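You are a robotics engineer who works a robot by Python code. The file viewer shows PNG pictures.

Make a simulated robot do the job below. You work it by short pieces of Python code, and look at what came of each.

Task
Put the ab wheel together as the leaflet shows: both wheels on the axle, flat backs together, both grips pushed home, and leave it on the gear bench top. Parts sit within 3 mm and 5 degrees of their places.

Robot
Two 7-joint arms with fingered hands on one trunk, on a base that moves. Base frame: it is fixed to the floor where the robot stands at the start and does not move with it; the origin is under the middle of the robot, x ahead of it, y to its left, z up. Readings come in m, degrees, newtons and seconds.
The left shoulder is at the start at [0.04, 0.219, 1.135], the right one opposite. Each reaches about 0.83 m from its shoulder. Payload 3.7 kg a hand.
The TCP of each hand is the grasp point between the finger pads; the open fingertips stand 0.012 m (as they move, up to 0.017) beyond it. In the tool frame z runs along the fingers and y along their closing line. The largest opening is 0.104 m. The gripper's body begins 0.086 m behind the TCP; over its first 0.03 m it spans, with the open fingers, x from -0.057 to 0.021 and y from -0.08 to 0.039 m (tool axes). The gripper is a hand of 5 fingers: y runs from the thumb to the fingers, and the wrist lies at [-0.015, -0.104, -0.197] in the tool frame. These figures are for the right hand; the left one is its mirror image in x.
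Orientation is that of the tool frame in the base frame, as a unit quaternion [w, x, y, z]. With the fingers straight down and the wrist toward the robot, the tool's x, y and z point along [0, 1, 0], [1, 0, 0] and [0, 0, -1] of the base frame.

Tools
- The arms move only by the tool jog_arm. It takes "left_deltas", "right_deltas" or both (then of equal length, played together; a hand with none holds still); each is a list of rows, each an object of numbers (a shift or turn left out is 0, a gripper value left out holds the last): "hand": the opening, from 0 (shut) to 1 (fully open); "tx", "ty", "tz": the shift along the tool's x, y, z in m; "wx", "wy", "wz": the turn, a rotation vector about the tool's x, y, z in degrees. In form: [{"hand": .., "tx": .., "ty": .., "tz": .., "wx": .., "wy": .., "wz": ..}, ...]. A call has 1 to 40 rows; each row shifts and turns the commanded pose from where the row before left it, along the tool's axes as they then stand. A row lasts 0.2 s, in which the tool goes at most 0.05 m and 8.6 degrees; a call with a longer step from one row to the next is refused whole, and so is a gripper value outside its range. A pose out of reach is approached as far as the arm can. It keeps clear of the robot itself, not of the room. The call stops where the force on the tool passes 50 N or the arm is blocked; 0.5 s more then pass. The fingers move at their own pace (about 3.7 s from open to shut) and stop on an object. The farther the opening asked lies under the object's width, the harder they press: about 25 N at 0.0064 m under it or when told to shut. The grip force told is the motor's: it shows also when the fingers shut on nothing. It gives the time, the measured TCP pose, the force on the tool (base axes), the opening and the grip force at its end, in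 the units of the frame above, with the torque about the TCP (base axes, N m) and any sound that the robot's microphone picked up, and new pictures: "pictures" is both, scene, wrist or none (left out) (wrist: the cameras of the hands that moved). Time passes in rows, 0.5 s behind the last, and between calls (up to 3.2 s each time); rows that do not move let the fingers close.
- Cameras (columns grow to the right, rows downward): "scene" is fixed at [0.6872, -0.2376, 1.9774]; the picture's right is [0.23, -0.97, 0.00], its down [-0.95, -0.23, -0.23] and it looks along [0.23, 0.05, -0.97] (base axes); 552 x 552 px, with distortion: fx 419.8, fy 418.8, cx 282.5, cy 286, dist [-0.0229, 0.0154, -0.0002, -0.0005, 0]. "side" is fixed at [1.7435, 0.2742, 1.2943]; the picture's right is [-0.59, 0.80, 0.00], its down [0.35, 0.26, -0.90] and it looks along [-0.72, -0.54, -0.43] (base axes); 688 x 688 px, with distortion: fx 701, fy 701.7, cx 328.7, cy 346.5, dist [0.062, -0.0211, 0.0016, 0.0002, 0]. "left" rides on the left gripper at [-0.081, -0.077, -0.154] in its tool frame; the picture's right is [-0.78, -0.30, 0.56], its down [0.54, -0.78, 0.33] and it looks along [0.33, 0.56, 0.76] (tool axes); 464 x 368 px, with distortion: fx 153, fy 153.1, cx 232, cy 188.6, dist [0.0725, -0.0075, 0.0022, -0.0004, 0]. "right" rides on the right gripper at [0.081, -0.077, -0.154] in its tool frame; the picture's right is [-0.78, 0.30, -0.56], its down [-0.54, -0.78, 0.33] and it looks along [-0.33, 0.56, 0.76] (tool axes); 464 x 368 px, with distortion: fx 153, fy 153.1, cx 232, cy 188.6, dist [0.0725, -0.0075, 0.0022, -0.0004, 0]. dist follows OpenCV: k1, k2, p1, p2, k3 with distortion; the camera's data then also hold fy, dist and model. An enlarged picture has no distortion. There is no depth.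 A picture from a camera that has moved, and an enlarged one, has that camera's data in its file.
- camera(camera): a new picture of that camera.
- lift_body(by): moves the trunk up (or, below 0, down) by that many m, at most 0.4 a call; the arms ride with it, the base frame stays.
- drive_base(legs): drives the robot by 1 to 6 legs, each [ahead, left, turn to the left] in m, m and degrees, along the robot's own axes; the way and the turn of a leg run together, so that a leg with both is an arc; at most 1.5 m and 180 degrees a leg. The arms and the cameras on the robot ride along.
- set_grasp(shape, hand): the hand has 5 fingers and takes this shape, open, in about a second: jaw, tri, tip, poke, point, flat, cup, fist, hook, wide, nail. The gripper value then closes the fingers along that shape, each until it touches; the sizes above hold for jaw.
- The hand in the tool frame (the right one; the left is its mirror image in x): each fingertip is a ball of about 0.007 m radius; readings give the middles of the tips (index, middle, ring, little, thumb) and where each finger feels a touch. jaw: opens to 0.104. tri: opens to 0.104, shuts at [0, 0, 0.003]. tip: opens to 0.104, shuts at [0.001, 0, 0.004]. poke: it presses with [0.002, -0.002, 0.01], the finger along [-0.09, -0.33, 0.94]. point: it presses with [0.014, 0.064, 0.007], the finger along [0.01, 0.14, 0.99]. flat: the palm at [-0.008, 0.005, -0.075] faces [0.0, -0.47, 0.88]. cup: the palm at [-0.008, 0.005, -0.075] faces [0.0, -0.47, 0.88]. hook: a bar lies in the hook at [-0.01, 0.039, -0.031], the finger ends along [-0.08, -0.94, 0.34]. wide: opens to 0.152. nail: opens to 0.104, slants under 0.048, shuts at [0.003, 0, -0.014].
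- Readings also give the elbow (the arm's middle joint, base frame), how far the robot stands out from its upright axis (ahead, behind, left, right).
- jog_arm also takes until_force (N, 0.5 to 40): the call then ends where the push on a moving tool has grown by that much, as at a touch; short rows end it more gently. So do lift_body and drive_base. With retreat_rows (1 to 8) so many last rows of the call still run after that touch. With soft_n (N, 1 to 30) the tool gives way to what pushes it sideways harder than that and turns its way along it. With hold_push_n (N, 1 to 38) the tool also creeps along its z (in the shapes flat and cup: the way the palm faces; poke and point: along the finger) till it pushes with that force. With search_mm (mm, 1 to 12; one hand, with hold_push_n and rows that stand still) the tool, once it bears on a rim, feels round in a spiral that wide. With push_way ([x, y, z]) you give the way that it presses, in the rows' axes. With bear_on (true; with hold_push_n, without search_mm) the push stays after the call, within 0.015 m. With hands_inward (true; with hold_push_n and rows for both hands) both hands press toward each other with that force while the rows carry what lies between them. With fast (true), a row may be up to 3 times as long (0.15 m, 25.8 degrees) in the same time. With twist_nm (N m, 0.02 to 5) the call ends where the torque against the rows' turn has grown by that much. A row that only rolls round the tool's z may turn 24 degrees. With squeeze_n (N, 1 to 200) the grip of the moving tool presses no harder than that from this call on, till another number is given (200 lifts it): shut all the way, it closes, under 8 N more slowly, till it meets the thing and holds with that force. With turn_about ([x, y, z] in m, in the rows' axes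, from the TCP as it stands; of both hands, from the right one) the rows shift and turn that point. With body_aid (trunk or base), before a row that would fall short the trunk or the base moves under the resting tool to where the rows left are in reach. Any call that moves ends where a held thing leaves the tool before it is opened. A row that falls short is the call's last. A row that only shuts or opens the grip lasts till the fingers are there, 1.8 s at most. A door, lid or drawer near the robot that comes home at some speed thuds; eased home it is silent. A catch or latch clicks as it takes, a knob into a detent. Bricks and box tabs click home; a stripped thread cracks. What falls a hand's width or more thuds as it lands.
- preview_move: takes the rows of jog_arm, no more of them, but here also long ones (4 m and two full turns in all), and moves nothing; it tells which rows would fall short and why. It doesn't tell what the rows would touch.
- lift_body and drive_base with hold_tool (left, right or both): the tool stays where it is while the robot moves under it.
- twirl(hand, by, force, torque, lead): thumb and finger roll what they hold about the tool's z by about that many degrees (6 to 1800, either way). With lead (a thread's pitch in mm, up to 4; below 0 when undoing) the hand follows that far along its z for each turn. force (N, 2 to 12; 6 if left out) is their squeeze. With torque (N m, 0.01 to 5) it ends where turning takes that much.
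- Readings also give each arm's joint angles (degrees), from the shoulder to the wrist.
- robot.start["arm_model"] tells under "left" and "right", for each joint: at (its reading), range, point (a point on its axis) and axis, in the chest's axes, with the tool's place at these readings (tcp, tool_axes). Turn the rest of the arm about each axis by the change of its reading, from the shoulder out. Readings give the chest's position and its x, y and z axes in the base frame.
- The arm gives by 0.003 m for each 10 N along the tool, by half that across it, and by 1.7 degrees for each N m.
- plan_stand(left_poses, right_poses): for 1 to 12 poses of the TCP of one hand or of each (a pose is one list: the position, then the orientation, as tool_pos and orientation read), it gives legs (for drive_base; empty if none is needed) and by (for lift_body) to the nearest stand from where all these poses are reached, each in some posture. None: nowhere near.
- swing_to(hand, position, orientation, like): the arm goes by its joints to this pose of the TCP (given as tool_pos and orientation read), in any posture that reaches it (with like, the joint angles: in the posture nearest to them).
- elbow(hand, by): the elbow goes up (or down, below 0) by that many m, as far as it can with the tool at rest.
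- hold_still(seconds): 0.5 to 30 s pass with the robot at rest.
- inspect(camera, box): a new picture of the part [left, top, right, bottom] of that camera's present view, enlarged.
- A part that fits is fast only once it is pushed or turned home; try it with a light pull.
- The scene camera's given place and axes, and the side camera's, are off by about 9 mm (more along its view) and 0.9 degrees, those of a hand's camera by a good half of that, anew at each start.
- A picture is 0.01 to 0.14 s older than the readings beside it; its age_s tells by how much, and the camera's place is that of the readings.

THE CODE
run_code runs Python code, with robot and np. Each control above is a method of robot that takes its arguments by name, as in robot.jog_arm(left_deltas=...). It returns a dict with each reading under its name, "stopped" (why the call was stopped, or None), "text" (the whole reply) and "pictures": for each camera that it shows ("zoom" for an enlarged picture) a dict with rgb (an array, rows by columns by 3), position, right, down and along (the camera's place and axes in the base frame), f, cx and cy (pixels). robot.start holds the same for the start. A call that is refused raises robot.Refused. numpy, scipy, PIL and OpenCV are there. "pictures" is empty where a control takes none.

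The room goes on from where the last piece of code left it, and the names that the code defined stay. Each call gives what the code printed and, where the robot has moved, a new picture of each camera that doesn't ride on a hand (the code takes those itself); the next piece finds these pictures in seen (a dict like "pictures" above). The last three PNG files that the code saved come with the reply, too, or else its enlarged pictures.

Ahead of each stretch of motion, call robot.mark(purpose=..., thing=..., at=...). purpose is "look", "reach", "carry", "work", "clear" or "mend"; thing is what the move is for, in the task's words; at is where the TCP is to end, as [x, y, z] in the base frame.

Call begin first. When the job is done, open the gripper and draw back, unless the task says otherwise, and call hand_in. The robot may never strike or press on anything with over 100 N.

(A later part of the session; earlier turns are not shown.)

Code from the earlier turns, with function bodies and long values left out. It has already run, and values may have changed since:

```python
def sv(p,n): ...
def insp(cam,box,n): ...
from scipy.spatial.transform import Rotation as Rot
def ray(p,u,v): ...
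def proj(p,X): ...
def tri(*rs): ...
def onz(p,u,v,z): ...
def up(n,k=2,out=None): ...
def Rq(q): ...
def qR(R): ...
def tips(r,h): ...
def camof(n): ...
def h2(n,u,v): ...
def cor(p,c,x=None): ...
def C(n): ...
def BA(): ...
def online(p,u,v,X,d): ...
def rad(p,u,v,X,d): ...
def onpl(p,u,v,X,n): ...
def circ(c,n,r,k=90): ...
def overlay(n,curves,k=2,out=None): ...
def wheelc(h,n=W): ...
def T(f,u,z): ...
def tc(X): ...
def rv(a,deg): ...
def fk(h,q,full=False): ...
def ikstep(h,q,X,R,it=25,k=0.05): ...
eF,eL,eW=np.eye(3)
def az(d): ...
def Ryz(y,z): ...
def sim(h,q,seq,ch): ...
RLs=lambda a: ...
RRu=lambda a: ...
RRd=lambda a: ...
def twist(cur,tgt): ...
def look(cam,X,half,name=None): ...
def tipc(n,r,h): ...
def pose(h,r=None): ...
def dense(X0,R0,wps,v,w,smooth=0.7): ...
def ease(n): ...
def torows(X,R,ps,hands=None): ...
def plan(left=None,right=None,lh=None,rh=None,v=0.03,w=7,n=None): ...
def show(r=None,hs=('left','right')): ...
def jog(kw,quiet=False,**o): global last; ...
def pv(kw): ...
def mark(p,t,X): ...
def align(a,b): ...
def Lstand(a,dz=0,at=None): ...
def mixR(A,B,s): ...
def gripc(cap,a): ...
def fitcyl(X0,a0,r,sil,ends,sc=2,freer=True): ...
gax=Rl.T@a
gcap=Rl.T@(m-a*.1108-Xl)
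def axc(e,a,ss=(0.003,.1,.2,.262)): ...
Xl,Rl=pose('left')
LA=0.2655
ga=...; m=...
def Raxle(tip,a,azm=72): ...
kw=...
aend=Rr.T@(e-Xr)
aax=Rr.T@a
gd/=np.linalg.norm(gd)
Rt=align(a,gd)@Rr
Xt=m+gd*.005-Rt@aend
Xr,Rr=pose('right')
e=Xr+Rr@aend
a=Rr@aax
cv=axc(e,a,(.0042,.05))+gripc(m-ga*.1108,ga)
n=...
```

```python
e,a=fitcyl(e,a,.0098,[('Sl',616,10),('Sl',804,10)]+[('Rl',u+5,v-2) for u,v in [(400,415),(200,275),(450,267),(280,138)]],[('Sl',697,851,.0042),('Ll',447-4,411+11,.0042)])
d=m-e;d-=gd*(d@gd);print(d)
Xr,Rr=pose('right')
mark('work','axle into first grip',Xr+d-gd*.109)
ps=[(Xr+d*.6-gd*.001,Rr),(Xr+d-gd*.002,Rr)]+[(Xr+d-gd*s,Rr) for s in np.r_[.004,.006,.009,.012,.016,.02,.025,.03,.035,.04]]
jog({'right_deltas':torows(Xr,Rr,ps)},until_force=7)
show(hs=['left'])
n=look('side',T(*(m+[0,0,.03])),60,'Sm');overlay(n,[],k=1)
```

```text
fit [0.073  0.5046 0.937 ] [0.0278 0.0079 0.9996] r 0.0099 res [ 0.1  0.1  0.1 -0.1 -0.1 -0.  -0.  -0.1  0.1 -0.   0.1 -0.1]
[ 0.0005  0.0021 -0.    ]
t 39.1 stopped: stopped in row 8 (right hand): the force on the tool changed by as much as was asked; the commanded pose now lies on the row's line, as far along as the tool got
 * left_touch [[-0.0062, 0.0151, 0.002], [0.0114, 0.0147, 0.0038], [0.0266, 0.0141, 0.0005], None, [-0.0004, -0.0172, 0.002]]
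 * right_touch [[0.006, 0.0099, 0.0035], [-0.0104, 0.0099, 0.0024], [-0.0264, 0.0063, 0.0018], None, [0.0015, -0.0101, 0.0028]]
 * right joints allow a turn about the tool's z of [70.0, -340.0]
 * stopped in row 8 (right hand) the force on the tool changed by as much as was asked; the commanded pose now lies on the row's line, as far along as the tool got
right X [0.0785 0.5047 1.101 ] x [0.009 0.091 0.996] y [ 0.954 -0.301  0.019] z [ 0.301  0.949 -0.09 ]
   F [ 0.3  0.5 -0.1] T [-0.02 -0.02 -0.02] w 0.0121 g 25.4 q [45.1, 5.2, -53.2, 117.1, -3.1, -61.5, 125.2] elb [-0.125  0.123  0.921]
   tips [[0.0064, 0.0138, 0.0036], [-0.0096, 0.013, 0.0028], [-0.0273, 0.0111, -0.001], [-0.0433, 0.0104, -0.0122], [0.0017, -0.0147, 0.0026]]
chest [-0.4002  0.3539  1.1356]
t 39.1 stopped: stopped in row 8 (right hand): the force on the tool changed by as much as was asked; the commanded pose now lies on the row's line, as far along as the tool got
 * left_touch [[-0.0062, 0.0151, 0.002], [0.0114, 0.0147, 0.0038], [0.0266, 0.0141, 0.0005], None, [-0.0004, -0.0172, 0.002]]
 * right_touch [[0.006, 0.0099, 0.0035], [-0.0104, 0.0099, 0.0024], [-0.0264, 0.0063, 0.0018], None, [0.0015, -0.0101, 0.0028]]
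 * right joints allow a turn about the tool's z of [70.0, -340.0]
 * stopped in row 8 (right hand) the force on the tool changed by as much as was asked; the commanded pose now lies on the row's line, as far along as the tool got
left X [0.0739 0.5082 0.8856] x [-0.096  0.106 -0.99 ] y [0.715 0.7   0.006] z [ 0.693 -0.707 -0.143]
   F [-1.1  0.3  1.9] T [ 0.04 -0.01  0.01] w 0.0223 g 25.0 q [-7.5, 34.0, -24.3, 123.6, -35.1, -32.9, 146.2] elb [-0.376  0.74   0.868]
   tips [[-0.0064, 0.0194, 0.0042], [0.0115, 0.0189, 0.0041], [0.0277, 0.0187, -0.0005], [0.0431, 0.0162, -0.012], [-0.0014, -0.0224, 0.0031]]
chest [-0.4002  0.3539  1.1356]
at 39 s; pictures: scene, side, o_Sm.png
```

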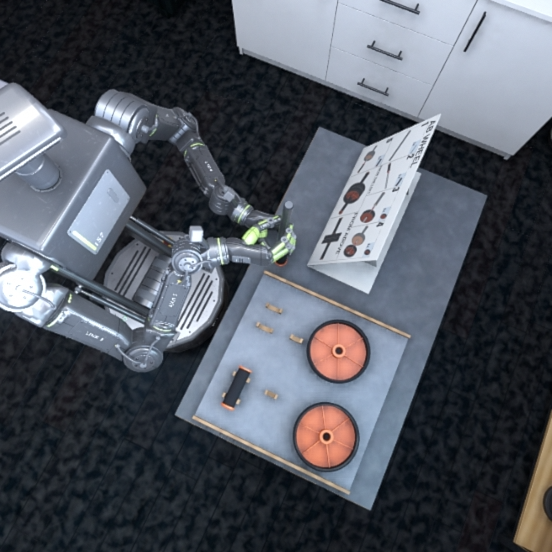

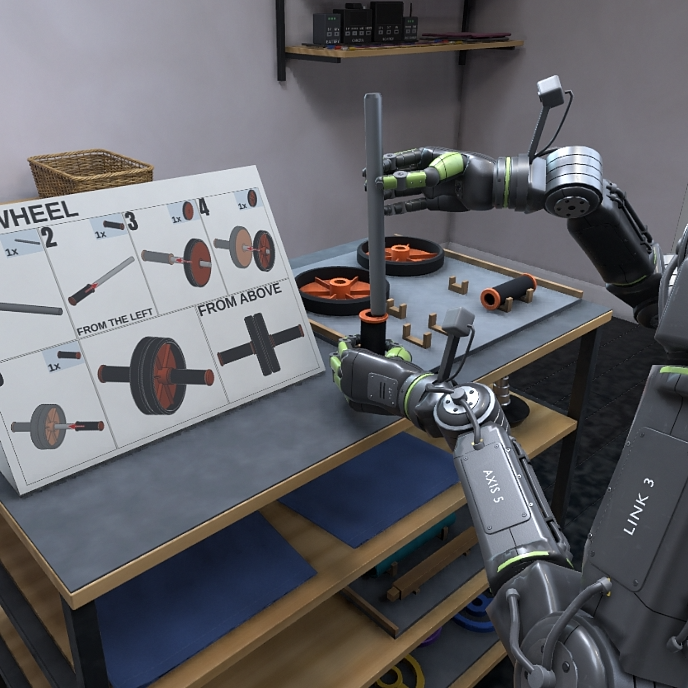

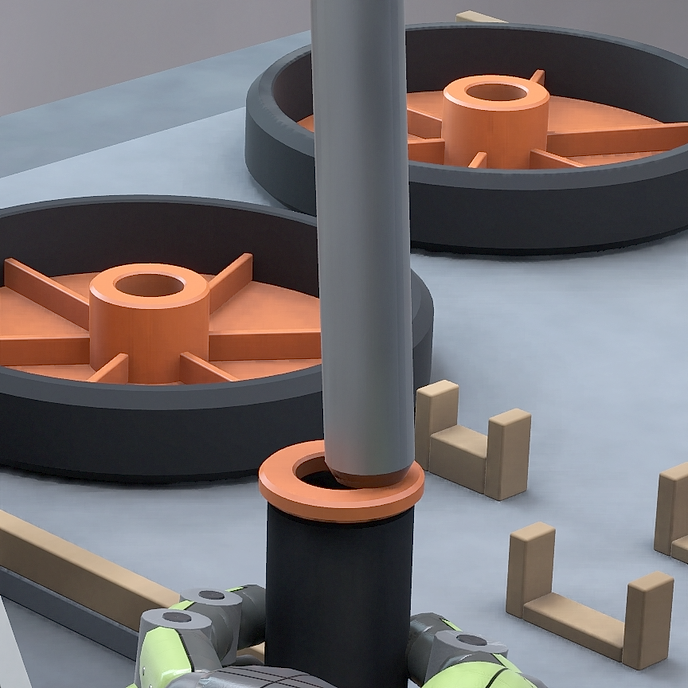

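```python
Xr,Rr=pose('right')
cv=gripc(m-ga*.1108,ga)
n=look('side',T(*(m+[0,0,.03])),60,'Sl');overlay(n,cv)
n=look('left',T(*(m+[0,0,.015])),45,'Ll');overlay(n,cv)
n=look('right',T(*(m+[0,0,.025])),40,'Rl');overlay(n,cv)
for n in ['Sl','Ll','Rl']: print((proj(C(n),[T(*m)])+.5)*2-.5)
```

```text
[[680.516  938.3686]]
[[343.4467 461.3394]]
[[563.511  446.3195]]
at 39 s; pictures: o_Sl.png, o_Ll.png, o_Rl.png
```

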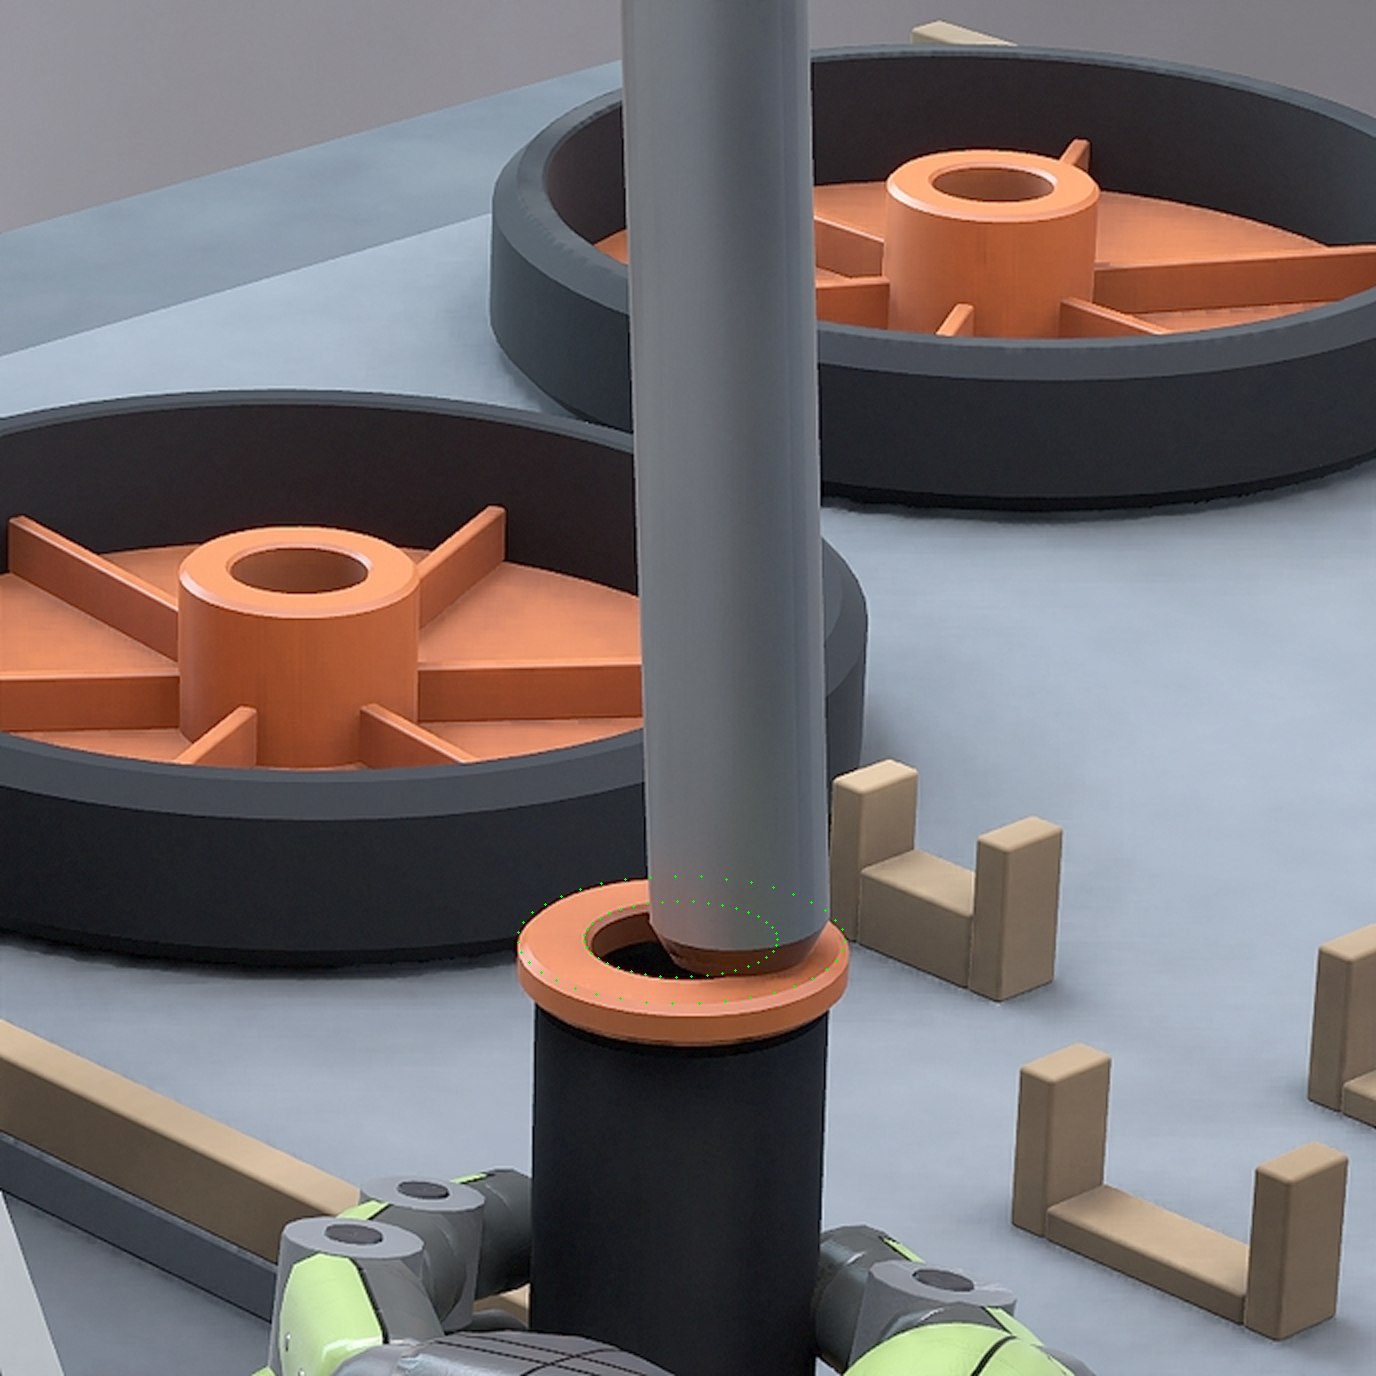

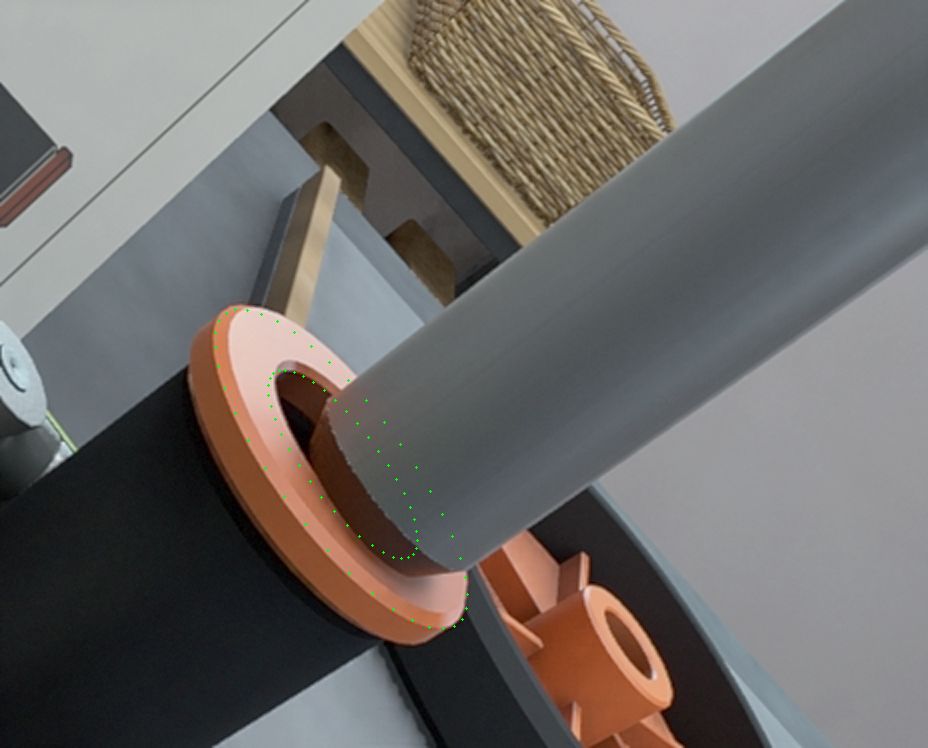

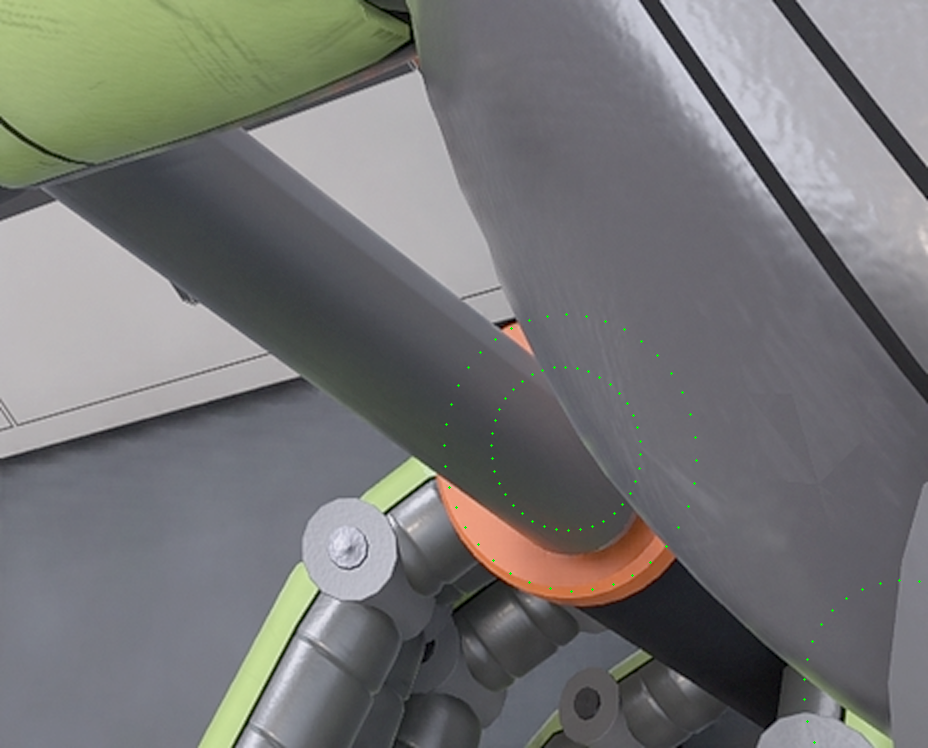

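```python
e,a=fitcyl(e-[0,0,.006],a,.0098,[('Sl',621,10),('Sl',808,10)]+[('Rl',u+6,v) for u,v in [(400,448),(200,303),(450,290),(280,157)]],[('Sl',740-2,918,.0042),('Ll',394-4,486+5,.0042)])
d=m-e;d[2]=0;print('offset',d,Rr.T@d)
aend=Rr.T@(e-Xr);aax=Rr.T@a;print(aend,aax)
Rt=align(a,gd)@Rr;Xt=e+d*1.15-Rt@aend
print(Xt-Xr,np.degrees(Rot.from_matrix(Rr.T@Rt).as_rotvec()))
kw=plan(right=[(Xt,Rt)],n=9);kw['right_deltas']+=[{}]*3
mark('mend','axle into first grip',Xt-gd*.1)
jog(kw,hold_push_n=1.5,push_way=[float(x) for x in -aax])
n=look('side',T(*(m+[0,0,.03])),60,'Sm');overlay(n,[],k=1)
n=look('right',T(*(m+[0,0,.025])),40,'Rm');overlay(n,cv)
```

```text
fit [0.0668 0.5039 0.9309] [0.0656 0.0255 0.9975] r 0.0099 res [-0.1 -0.1  0.   0.   0.   0.   0.   0.   0.  -0.  -0.  -0. ]
offset [0.0066 0.0027 0.    ] [0.0003 0.0055 0.0046]
[-0.1696 -0.0141  0.0111] [ 0.9962  0.0735 -0.0458]
[-0.0012 -0.0002  0.0004] [-0.2564  1.9447 -2.4565]
t 41.8 stopped: None
 * left_mean force [-0.21, -0.76, 2.45]
 * left_touch [[-0.0037, 0.0153, 0.0022], [0.0099, 0.0146, 0.0038], [0.027, 0.0135, 0.0006], None, [0.0003, -0.017, 0.0021]]
 * right_mean force [-0.05, 0.17, -0.11]
 * right_touch [[0.0057, 0.0104, 0.0044], [-0.0109, 0.0091, 0.0032], [-0.026, 0.0071, 0.0007], None, [-0.0002, -0.01, 0.0034]]
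 * right joints allow a turn about the tool's z of [70.0, -330.0]
right X [0.0785 0.5039 1.103 ] x [-0.033  0.069  0.997] y [ 0.949 -0.309  0.052] z [ 0.312  0.948 -0.055]
   F [-0.2  0.5  0.9] T [-0.03  0.03 -0.01] w 0.0125 g 24.9 q [43.4, 5.2, -53.4, 117.0, -6.8, -58.5, 125.8] elb [-0.136  0.117  0.913]
   tips [[0.0064, 0.0138, 0.0036], [-0.0113, 0.0137, 0.0031], [-0.0265, 0.0121, -0.0011], [-0.0433, 0.0104, -0.0122], [0.0002, -0.0151, 0.0029]]
chest [-0.4002  0.3539  1.1356]
at 42 s; pictures: scene, side, o_Sm.png, o_Rm.png
```

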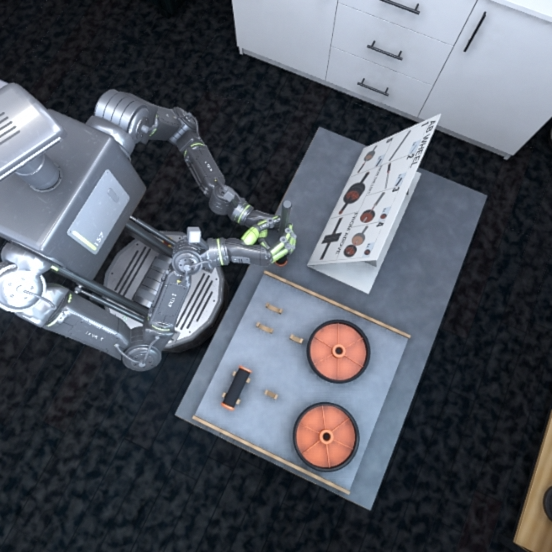

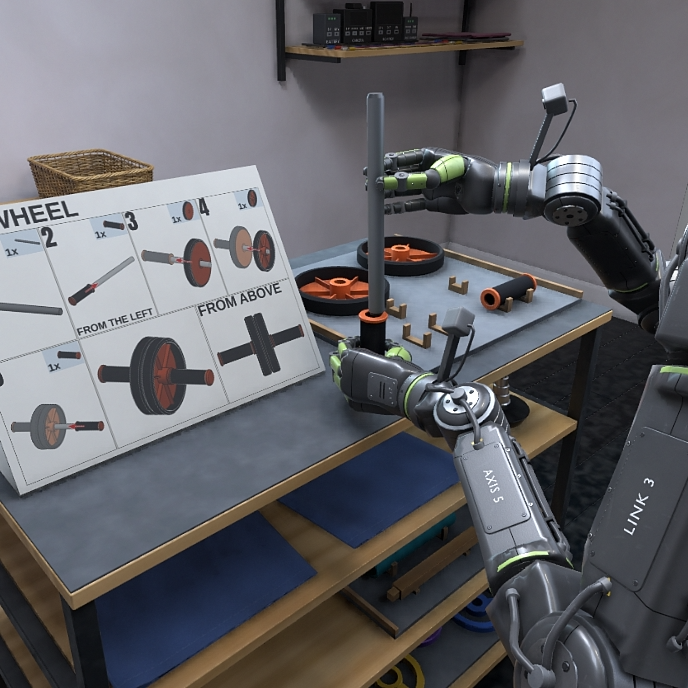

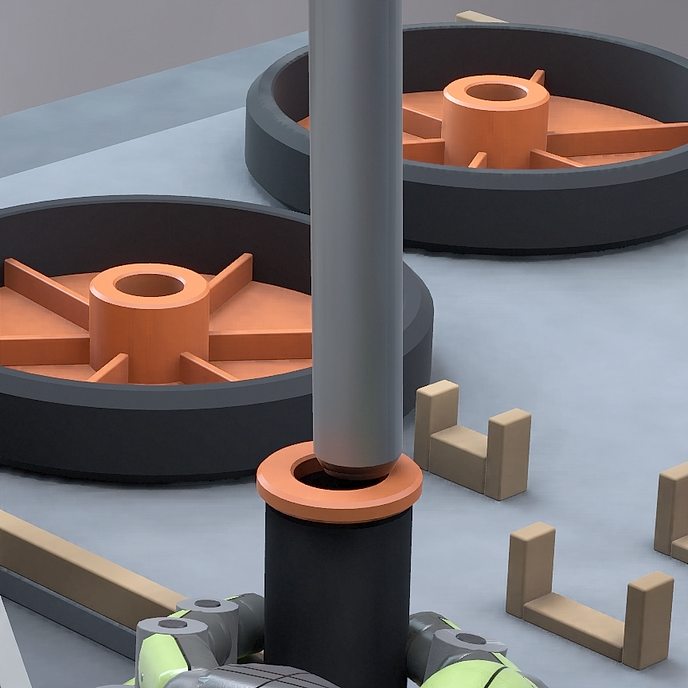

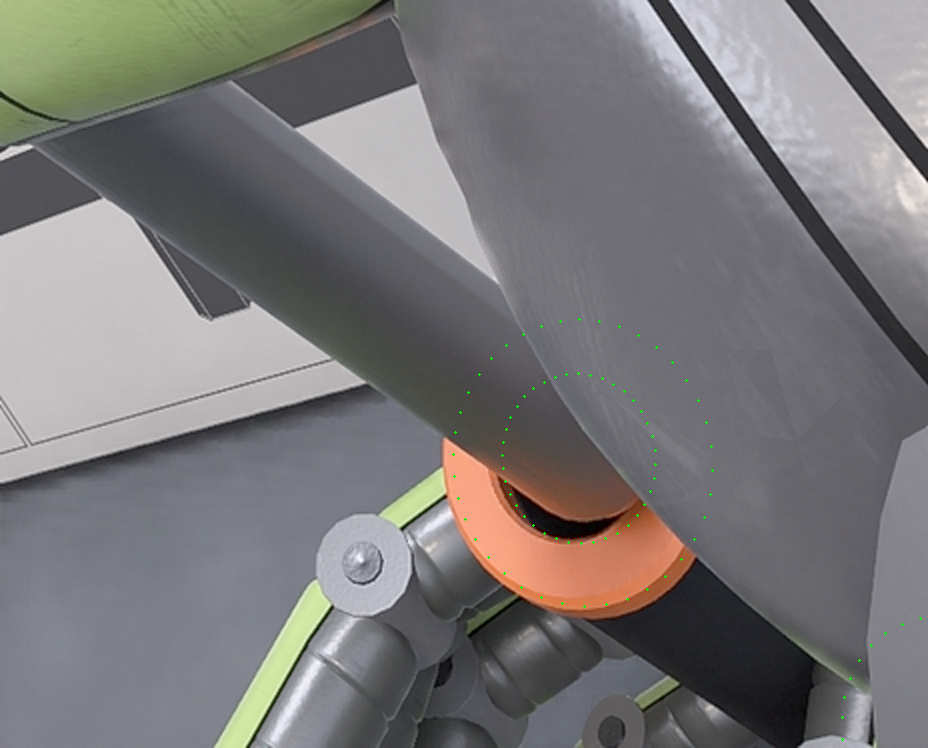

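```python
Xr,Rr=pose('right')
n=look('left',T(*(m+[0,0,.015])),45,'Ll');overlay(n,cv)
overlay('Sm',cv)
for n in ['Sm','Ll','Rm']: print((proj(C(n),[T(*m)])+.5)*2-.5)
e,a=fitcyl(e,a,.0098,[('Sm',616+2,10),('Sm',804+2,10)]+[('Rm',u+7,v) for u,v in [(400,407),(200,266),(450,248),(280,118)]],[('Sm',715+2,903,.0042)])
print(m-e)
```

```text
[[680.516  938.3686]]
[[351.5636 461.264 ]]
[[576.2001 455.7435]]
fit [0.0721 0.5021 0.9304] [0.0329 0.03   0.999 ] r 0.0099 res [ 0.  0. -0.  0. -0.  0. -0.  0. -0.]
[0.0013 0.0046 0.0008]
at 42 s; pictures: o_Ll.png, o_Sm.png
```

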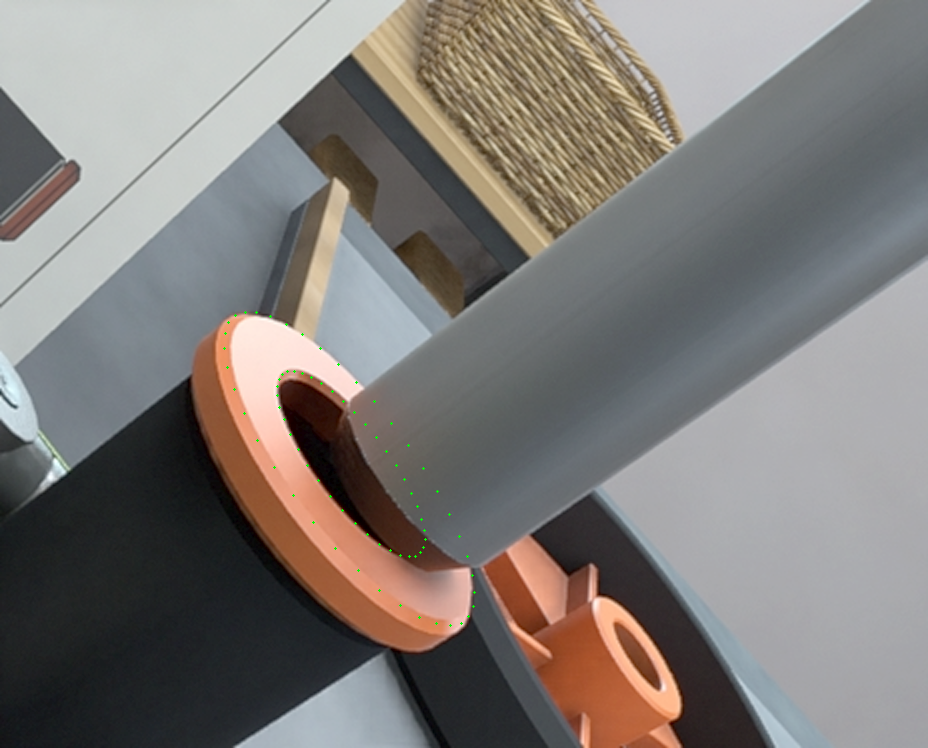

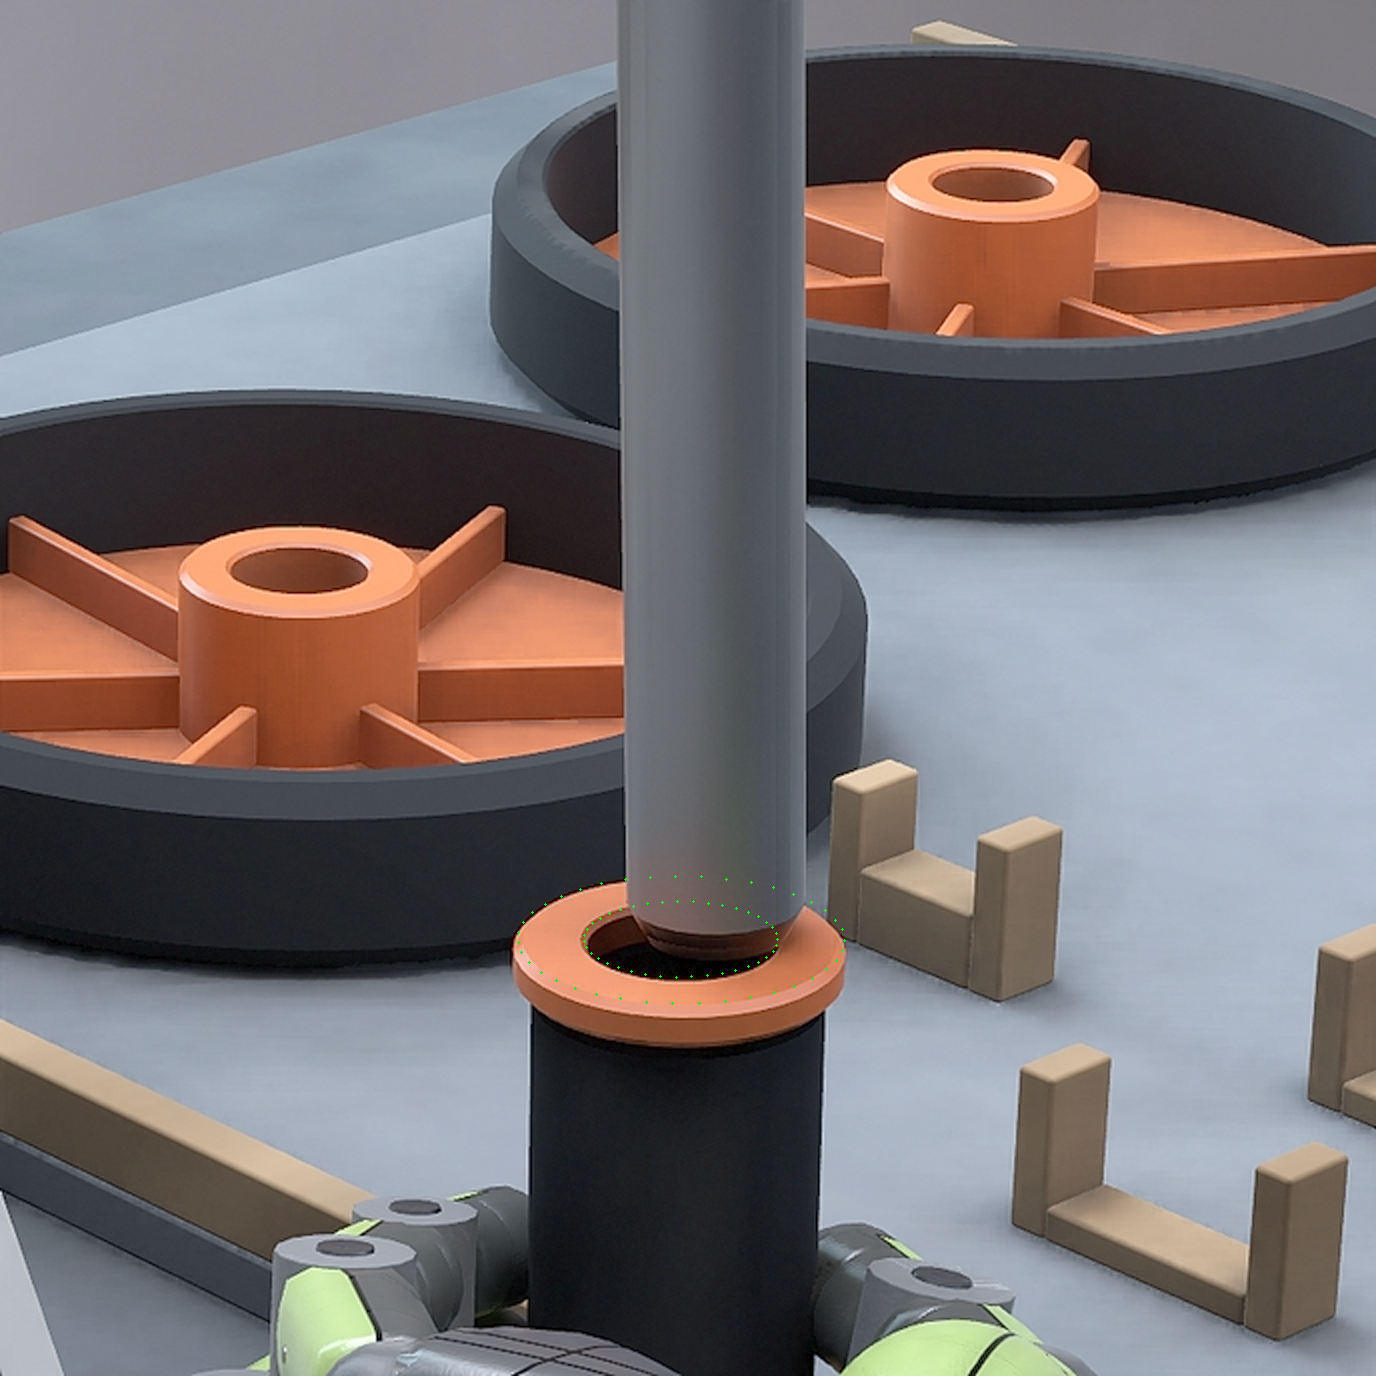

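```python
d=m-e;d[2]=0
aend=Rr.T@(e-Xr);aax=Rr.T@a;print(aend,aax)
Rt=align(a,gd)@Rr;Xt=e+d*.8+[0,0,.0025]-Rt@aend
ps=[(Xr+[0,0,.002],Rr),((Xr+[0,0,.0025]+Xt)/2,mixR(Rr,Rt,.5)),(Xt,Rt),(Xt,Rt)]
jog({'right_deltas':torows(Xr,Rr,ps)})
def tipview():
    n=look('side',T(*(m+[0,0,.03])),60,'Sm');overlay(n,cv)
    n=look('right',T(*(m+[0,0,.025])),40,'Rm');overlay(n,cv)
    for n in ['Sm','Rm']: print((proj(C(n),[T(*m)])+.5)*2-.5)
tipview()
```

```text
[-0.172  -0.0146  0.0058] [ 0.9971  0.0743 -0.0162]
t 42.6 stopped: None
 * left_touch [[-0.004, 0.0138, 0.0021], [0.0101, 0.015, 0.0032], [0.0269, 0.0137, 0.0011], None, [0.0002, -0.0168, 0.0023]]
 * right_touch [[0.0064, 0.0101, 0.0035], [-0.0113, 0.0088, 0.0032], [-0.0271, 0.0073, 0.0015], None, [-0.0002, -0.0105, 0.003]]
 * right joints allow a turn about the tool's z of [70.0, -330.0]
right X [0.0757 0.5035 1.103 ] x [-0.056  0.053  0.997] y [ 0.951 -0.301  0.07 ] z [ 0.304  0.952 -0.033]
   F [-0.6  0.2 -1.8] T [-0.01  0.01  0.03] w 0.0126 g 24.9 q [42.5, 5.6, -53.4, 117.4, -8.0, -56.5, 126.1] elb [-0.137  0.121  0.912]
   tips [[0.0064, 0.0138, 0.0036], [-0.0113, 0.0137, 0.0031], [-0.0265, 0.0121, -0.0011], [-0.0433, 0.0104, -0.0122], [0.0002, -0.0151, 0.0029]]
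chest [-0.4001  0.354   1.1356]
[[680.516  938.3686]]
[[574.9583 462.6762]]
at 43 s; pictures: scene, side, o_Sm.png, o_Rm.png
```

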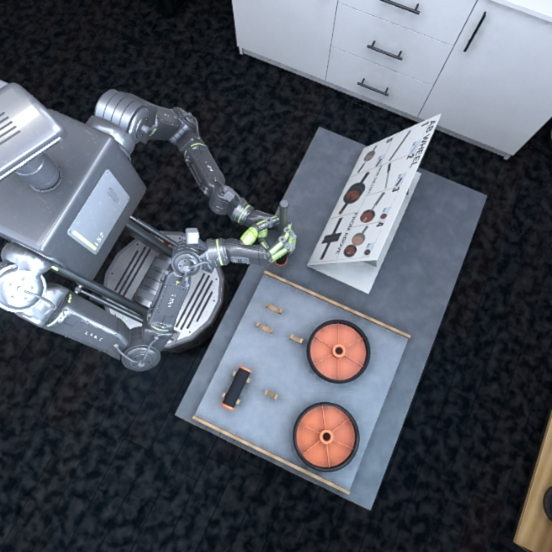

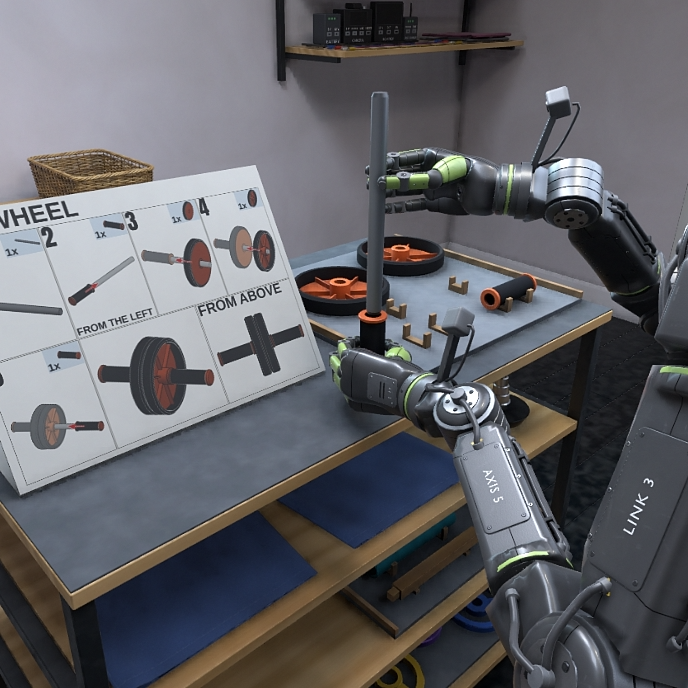

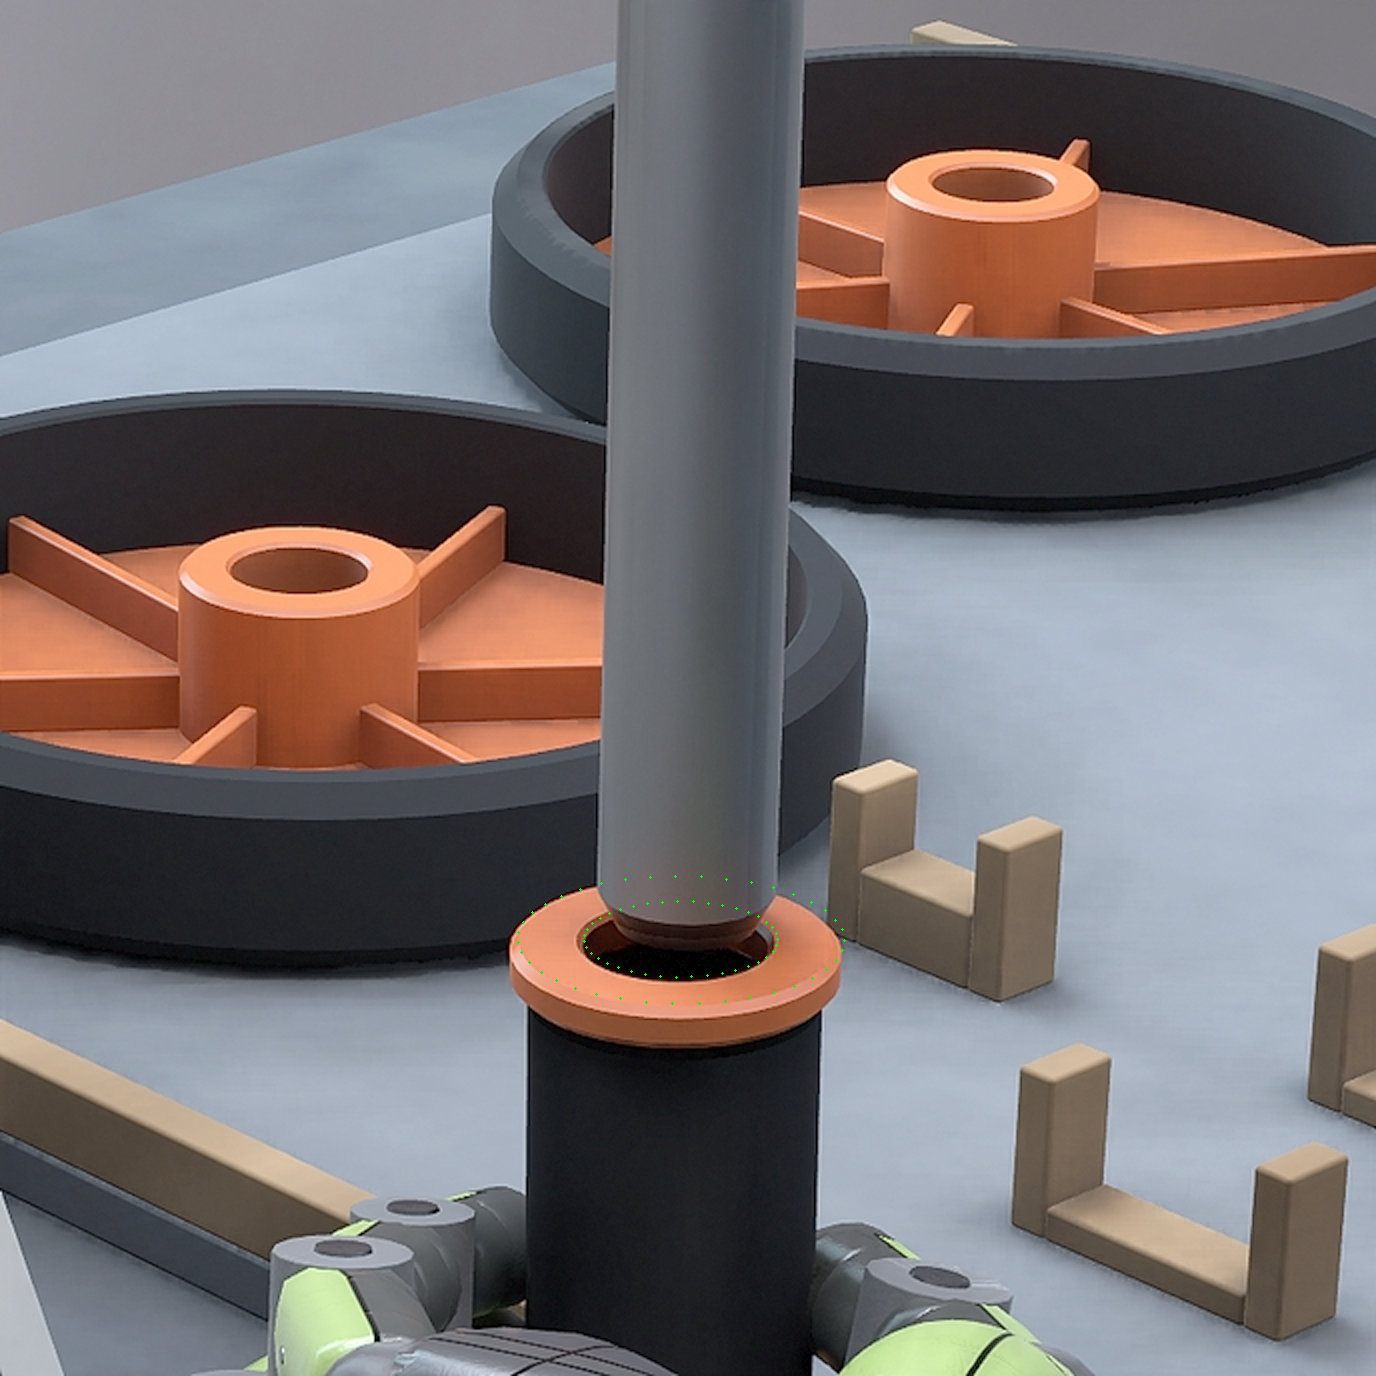

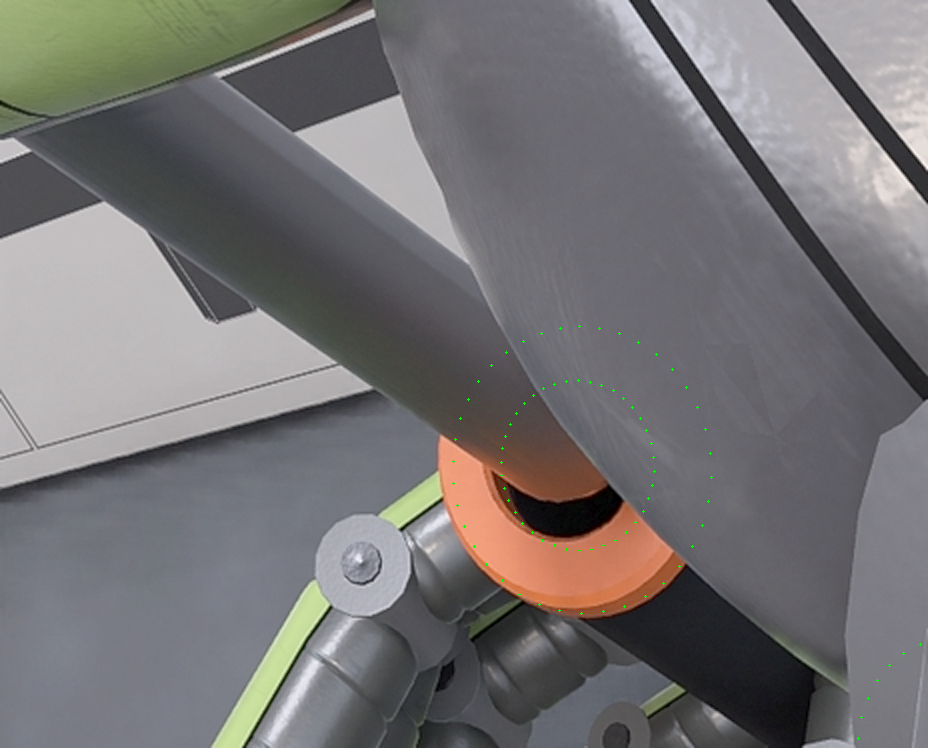

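```python
Xr,Rr=pose('right')
e,a=fitcyl(e,a,.0098,[('Sm',617+5,10),('Sm',805+5,10)]+[('Rm',u+11,v+10) for u,v in [(400,404),(200,266),(450,247),(280,121)]],[('Sm',688+5,891,.0042)])
d=m-e;print(d);d[2]=0
ps=[(Xr+d*.6+[0,0,.0005],Rr),(Xr+d*1.1+[0,0,.0005],Rr),(Xr+d*1.15,Rr)]+[(Xr+d*1.2-gd*s,Rr) for s in np.r_[.001,.002,.003,.005,.007,.009,.012]]
jog({'right_deltas':torows(Xr,Rr,ps)},until_force=4)
tipview()
```

```text
fit [0.0746 0.5036 0.9315] [0.0038 0.0164 0.9999] r 0.0099 res [ 0.  0.  0. -0.  0. -0. -0. -0.  0.]
[-0.0012  0.0031 -0.0003]
t 45.0 stopped: None
 * left_touch [[-0.0048, 0.0154, 0.0023], [0.0103, 0.0157, 0.0042], [0.027, 0.0142, 0.0015], None, [-0.0004, -0.0176, 0.0023]]
 * right_touch [[0.0063, 0.0099, 0.0043], [-0.0124, 0.009, 0.0029], [-0.027, 0.0076, 0.0012], None, [-0.0001, -0.0096, 0.0027]]
 * right joints allow a turn about the tool's z of [70.0, -330.0]
right X [0.0737 0.5082 1.0911] x [-0.059  0.053  0.997] y [ 0.951 -0.301  0.073] z [ 0.304  0.952 -0.032]
   F [-0.6 -0.2 -1.3] T [-0.01 -0.   -0.01] w 0.0126 g 24.8 q [40.5, 5.1, -54.0, 116.6, -10.2, -54.9, 126.2] elb [-0.146  0.122  0.904]
   tips [[0.0064, 0.0138, 0.0036], [-0.0113, 0.0137, 0.0031], [-0.0265, 0.0121, -0.0011], [-0.0433, 0.0104, -0.0122], [0.0002, -0.0151, 0.0029]]
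chest [-0.4001  0.3541  1.1356]
[[680.516  938.3686]]
[[581.9171 461.1135]]
at 45 s; pictures: scene, side, o_Sm.png, o_Rm.png
```

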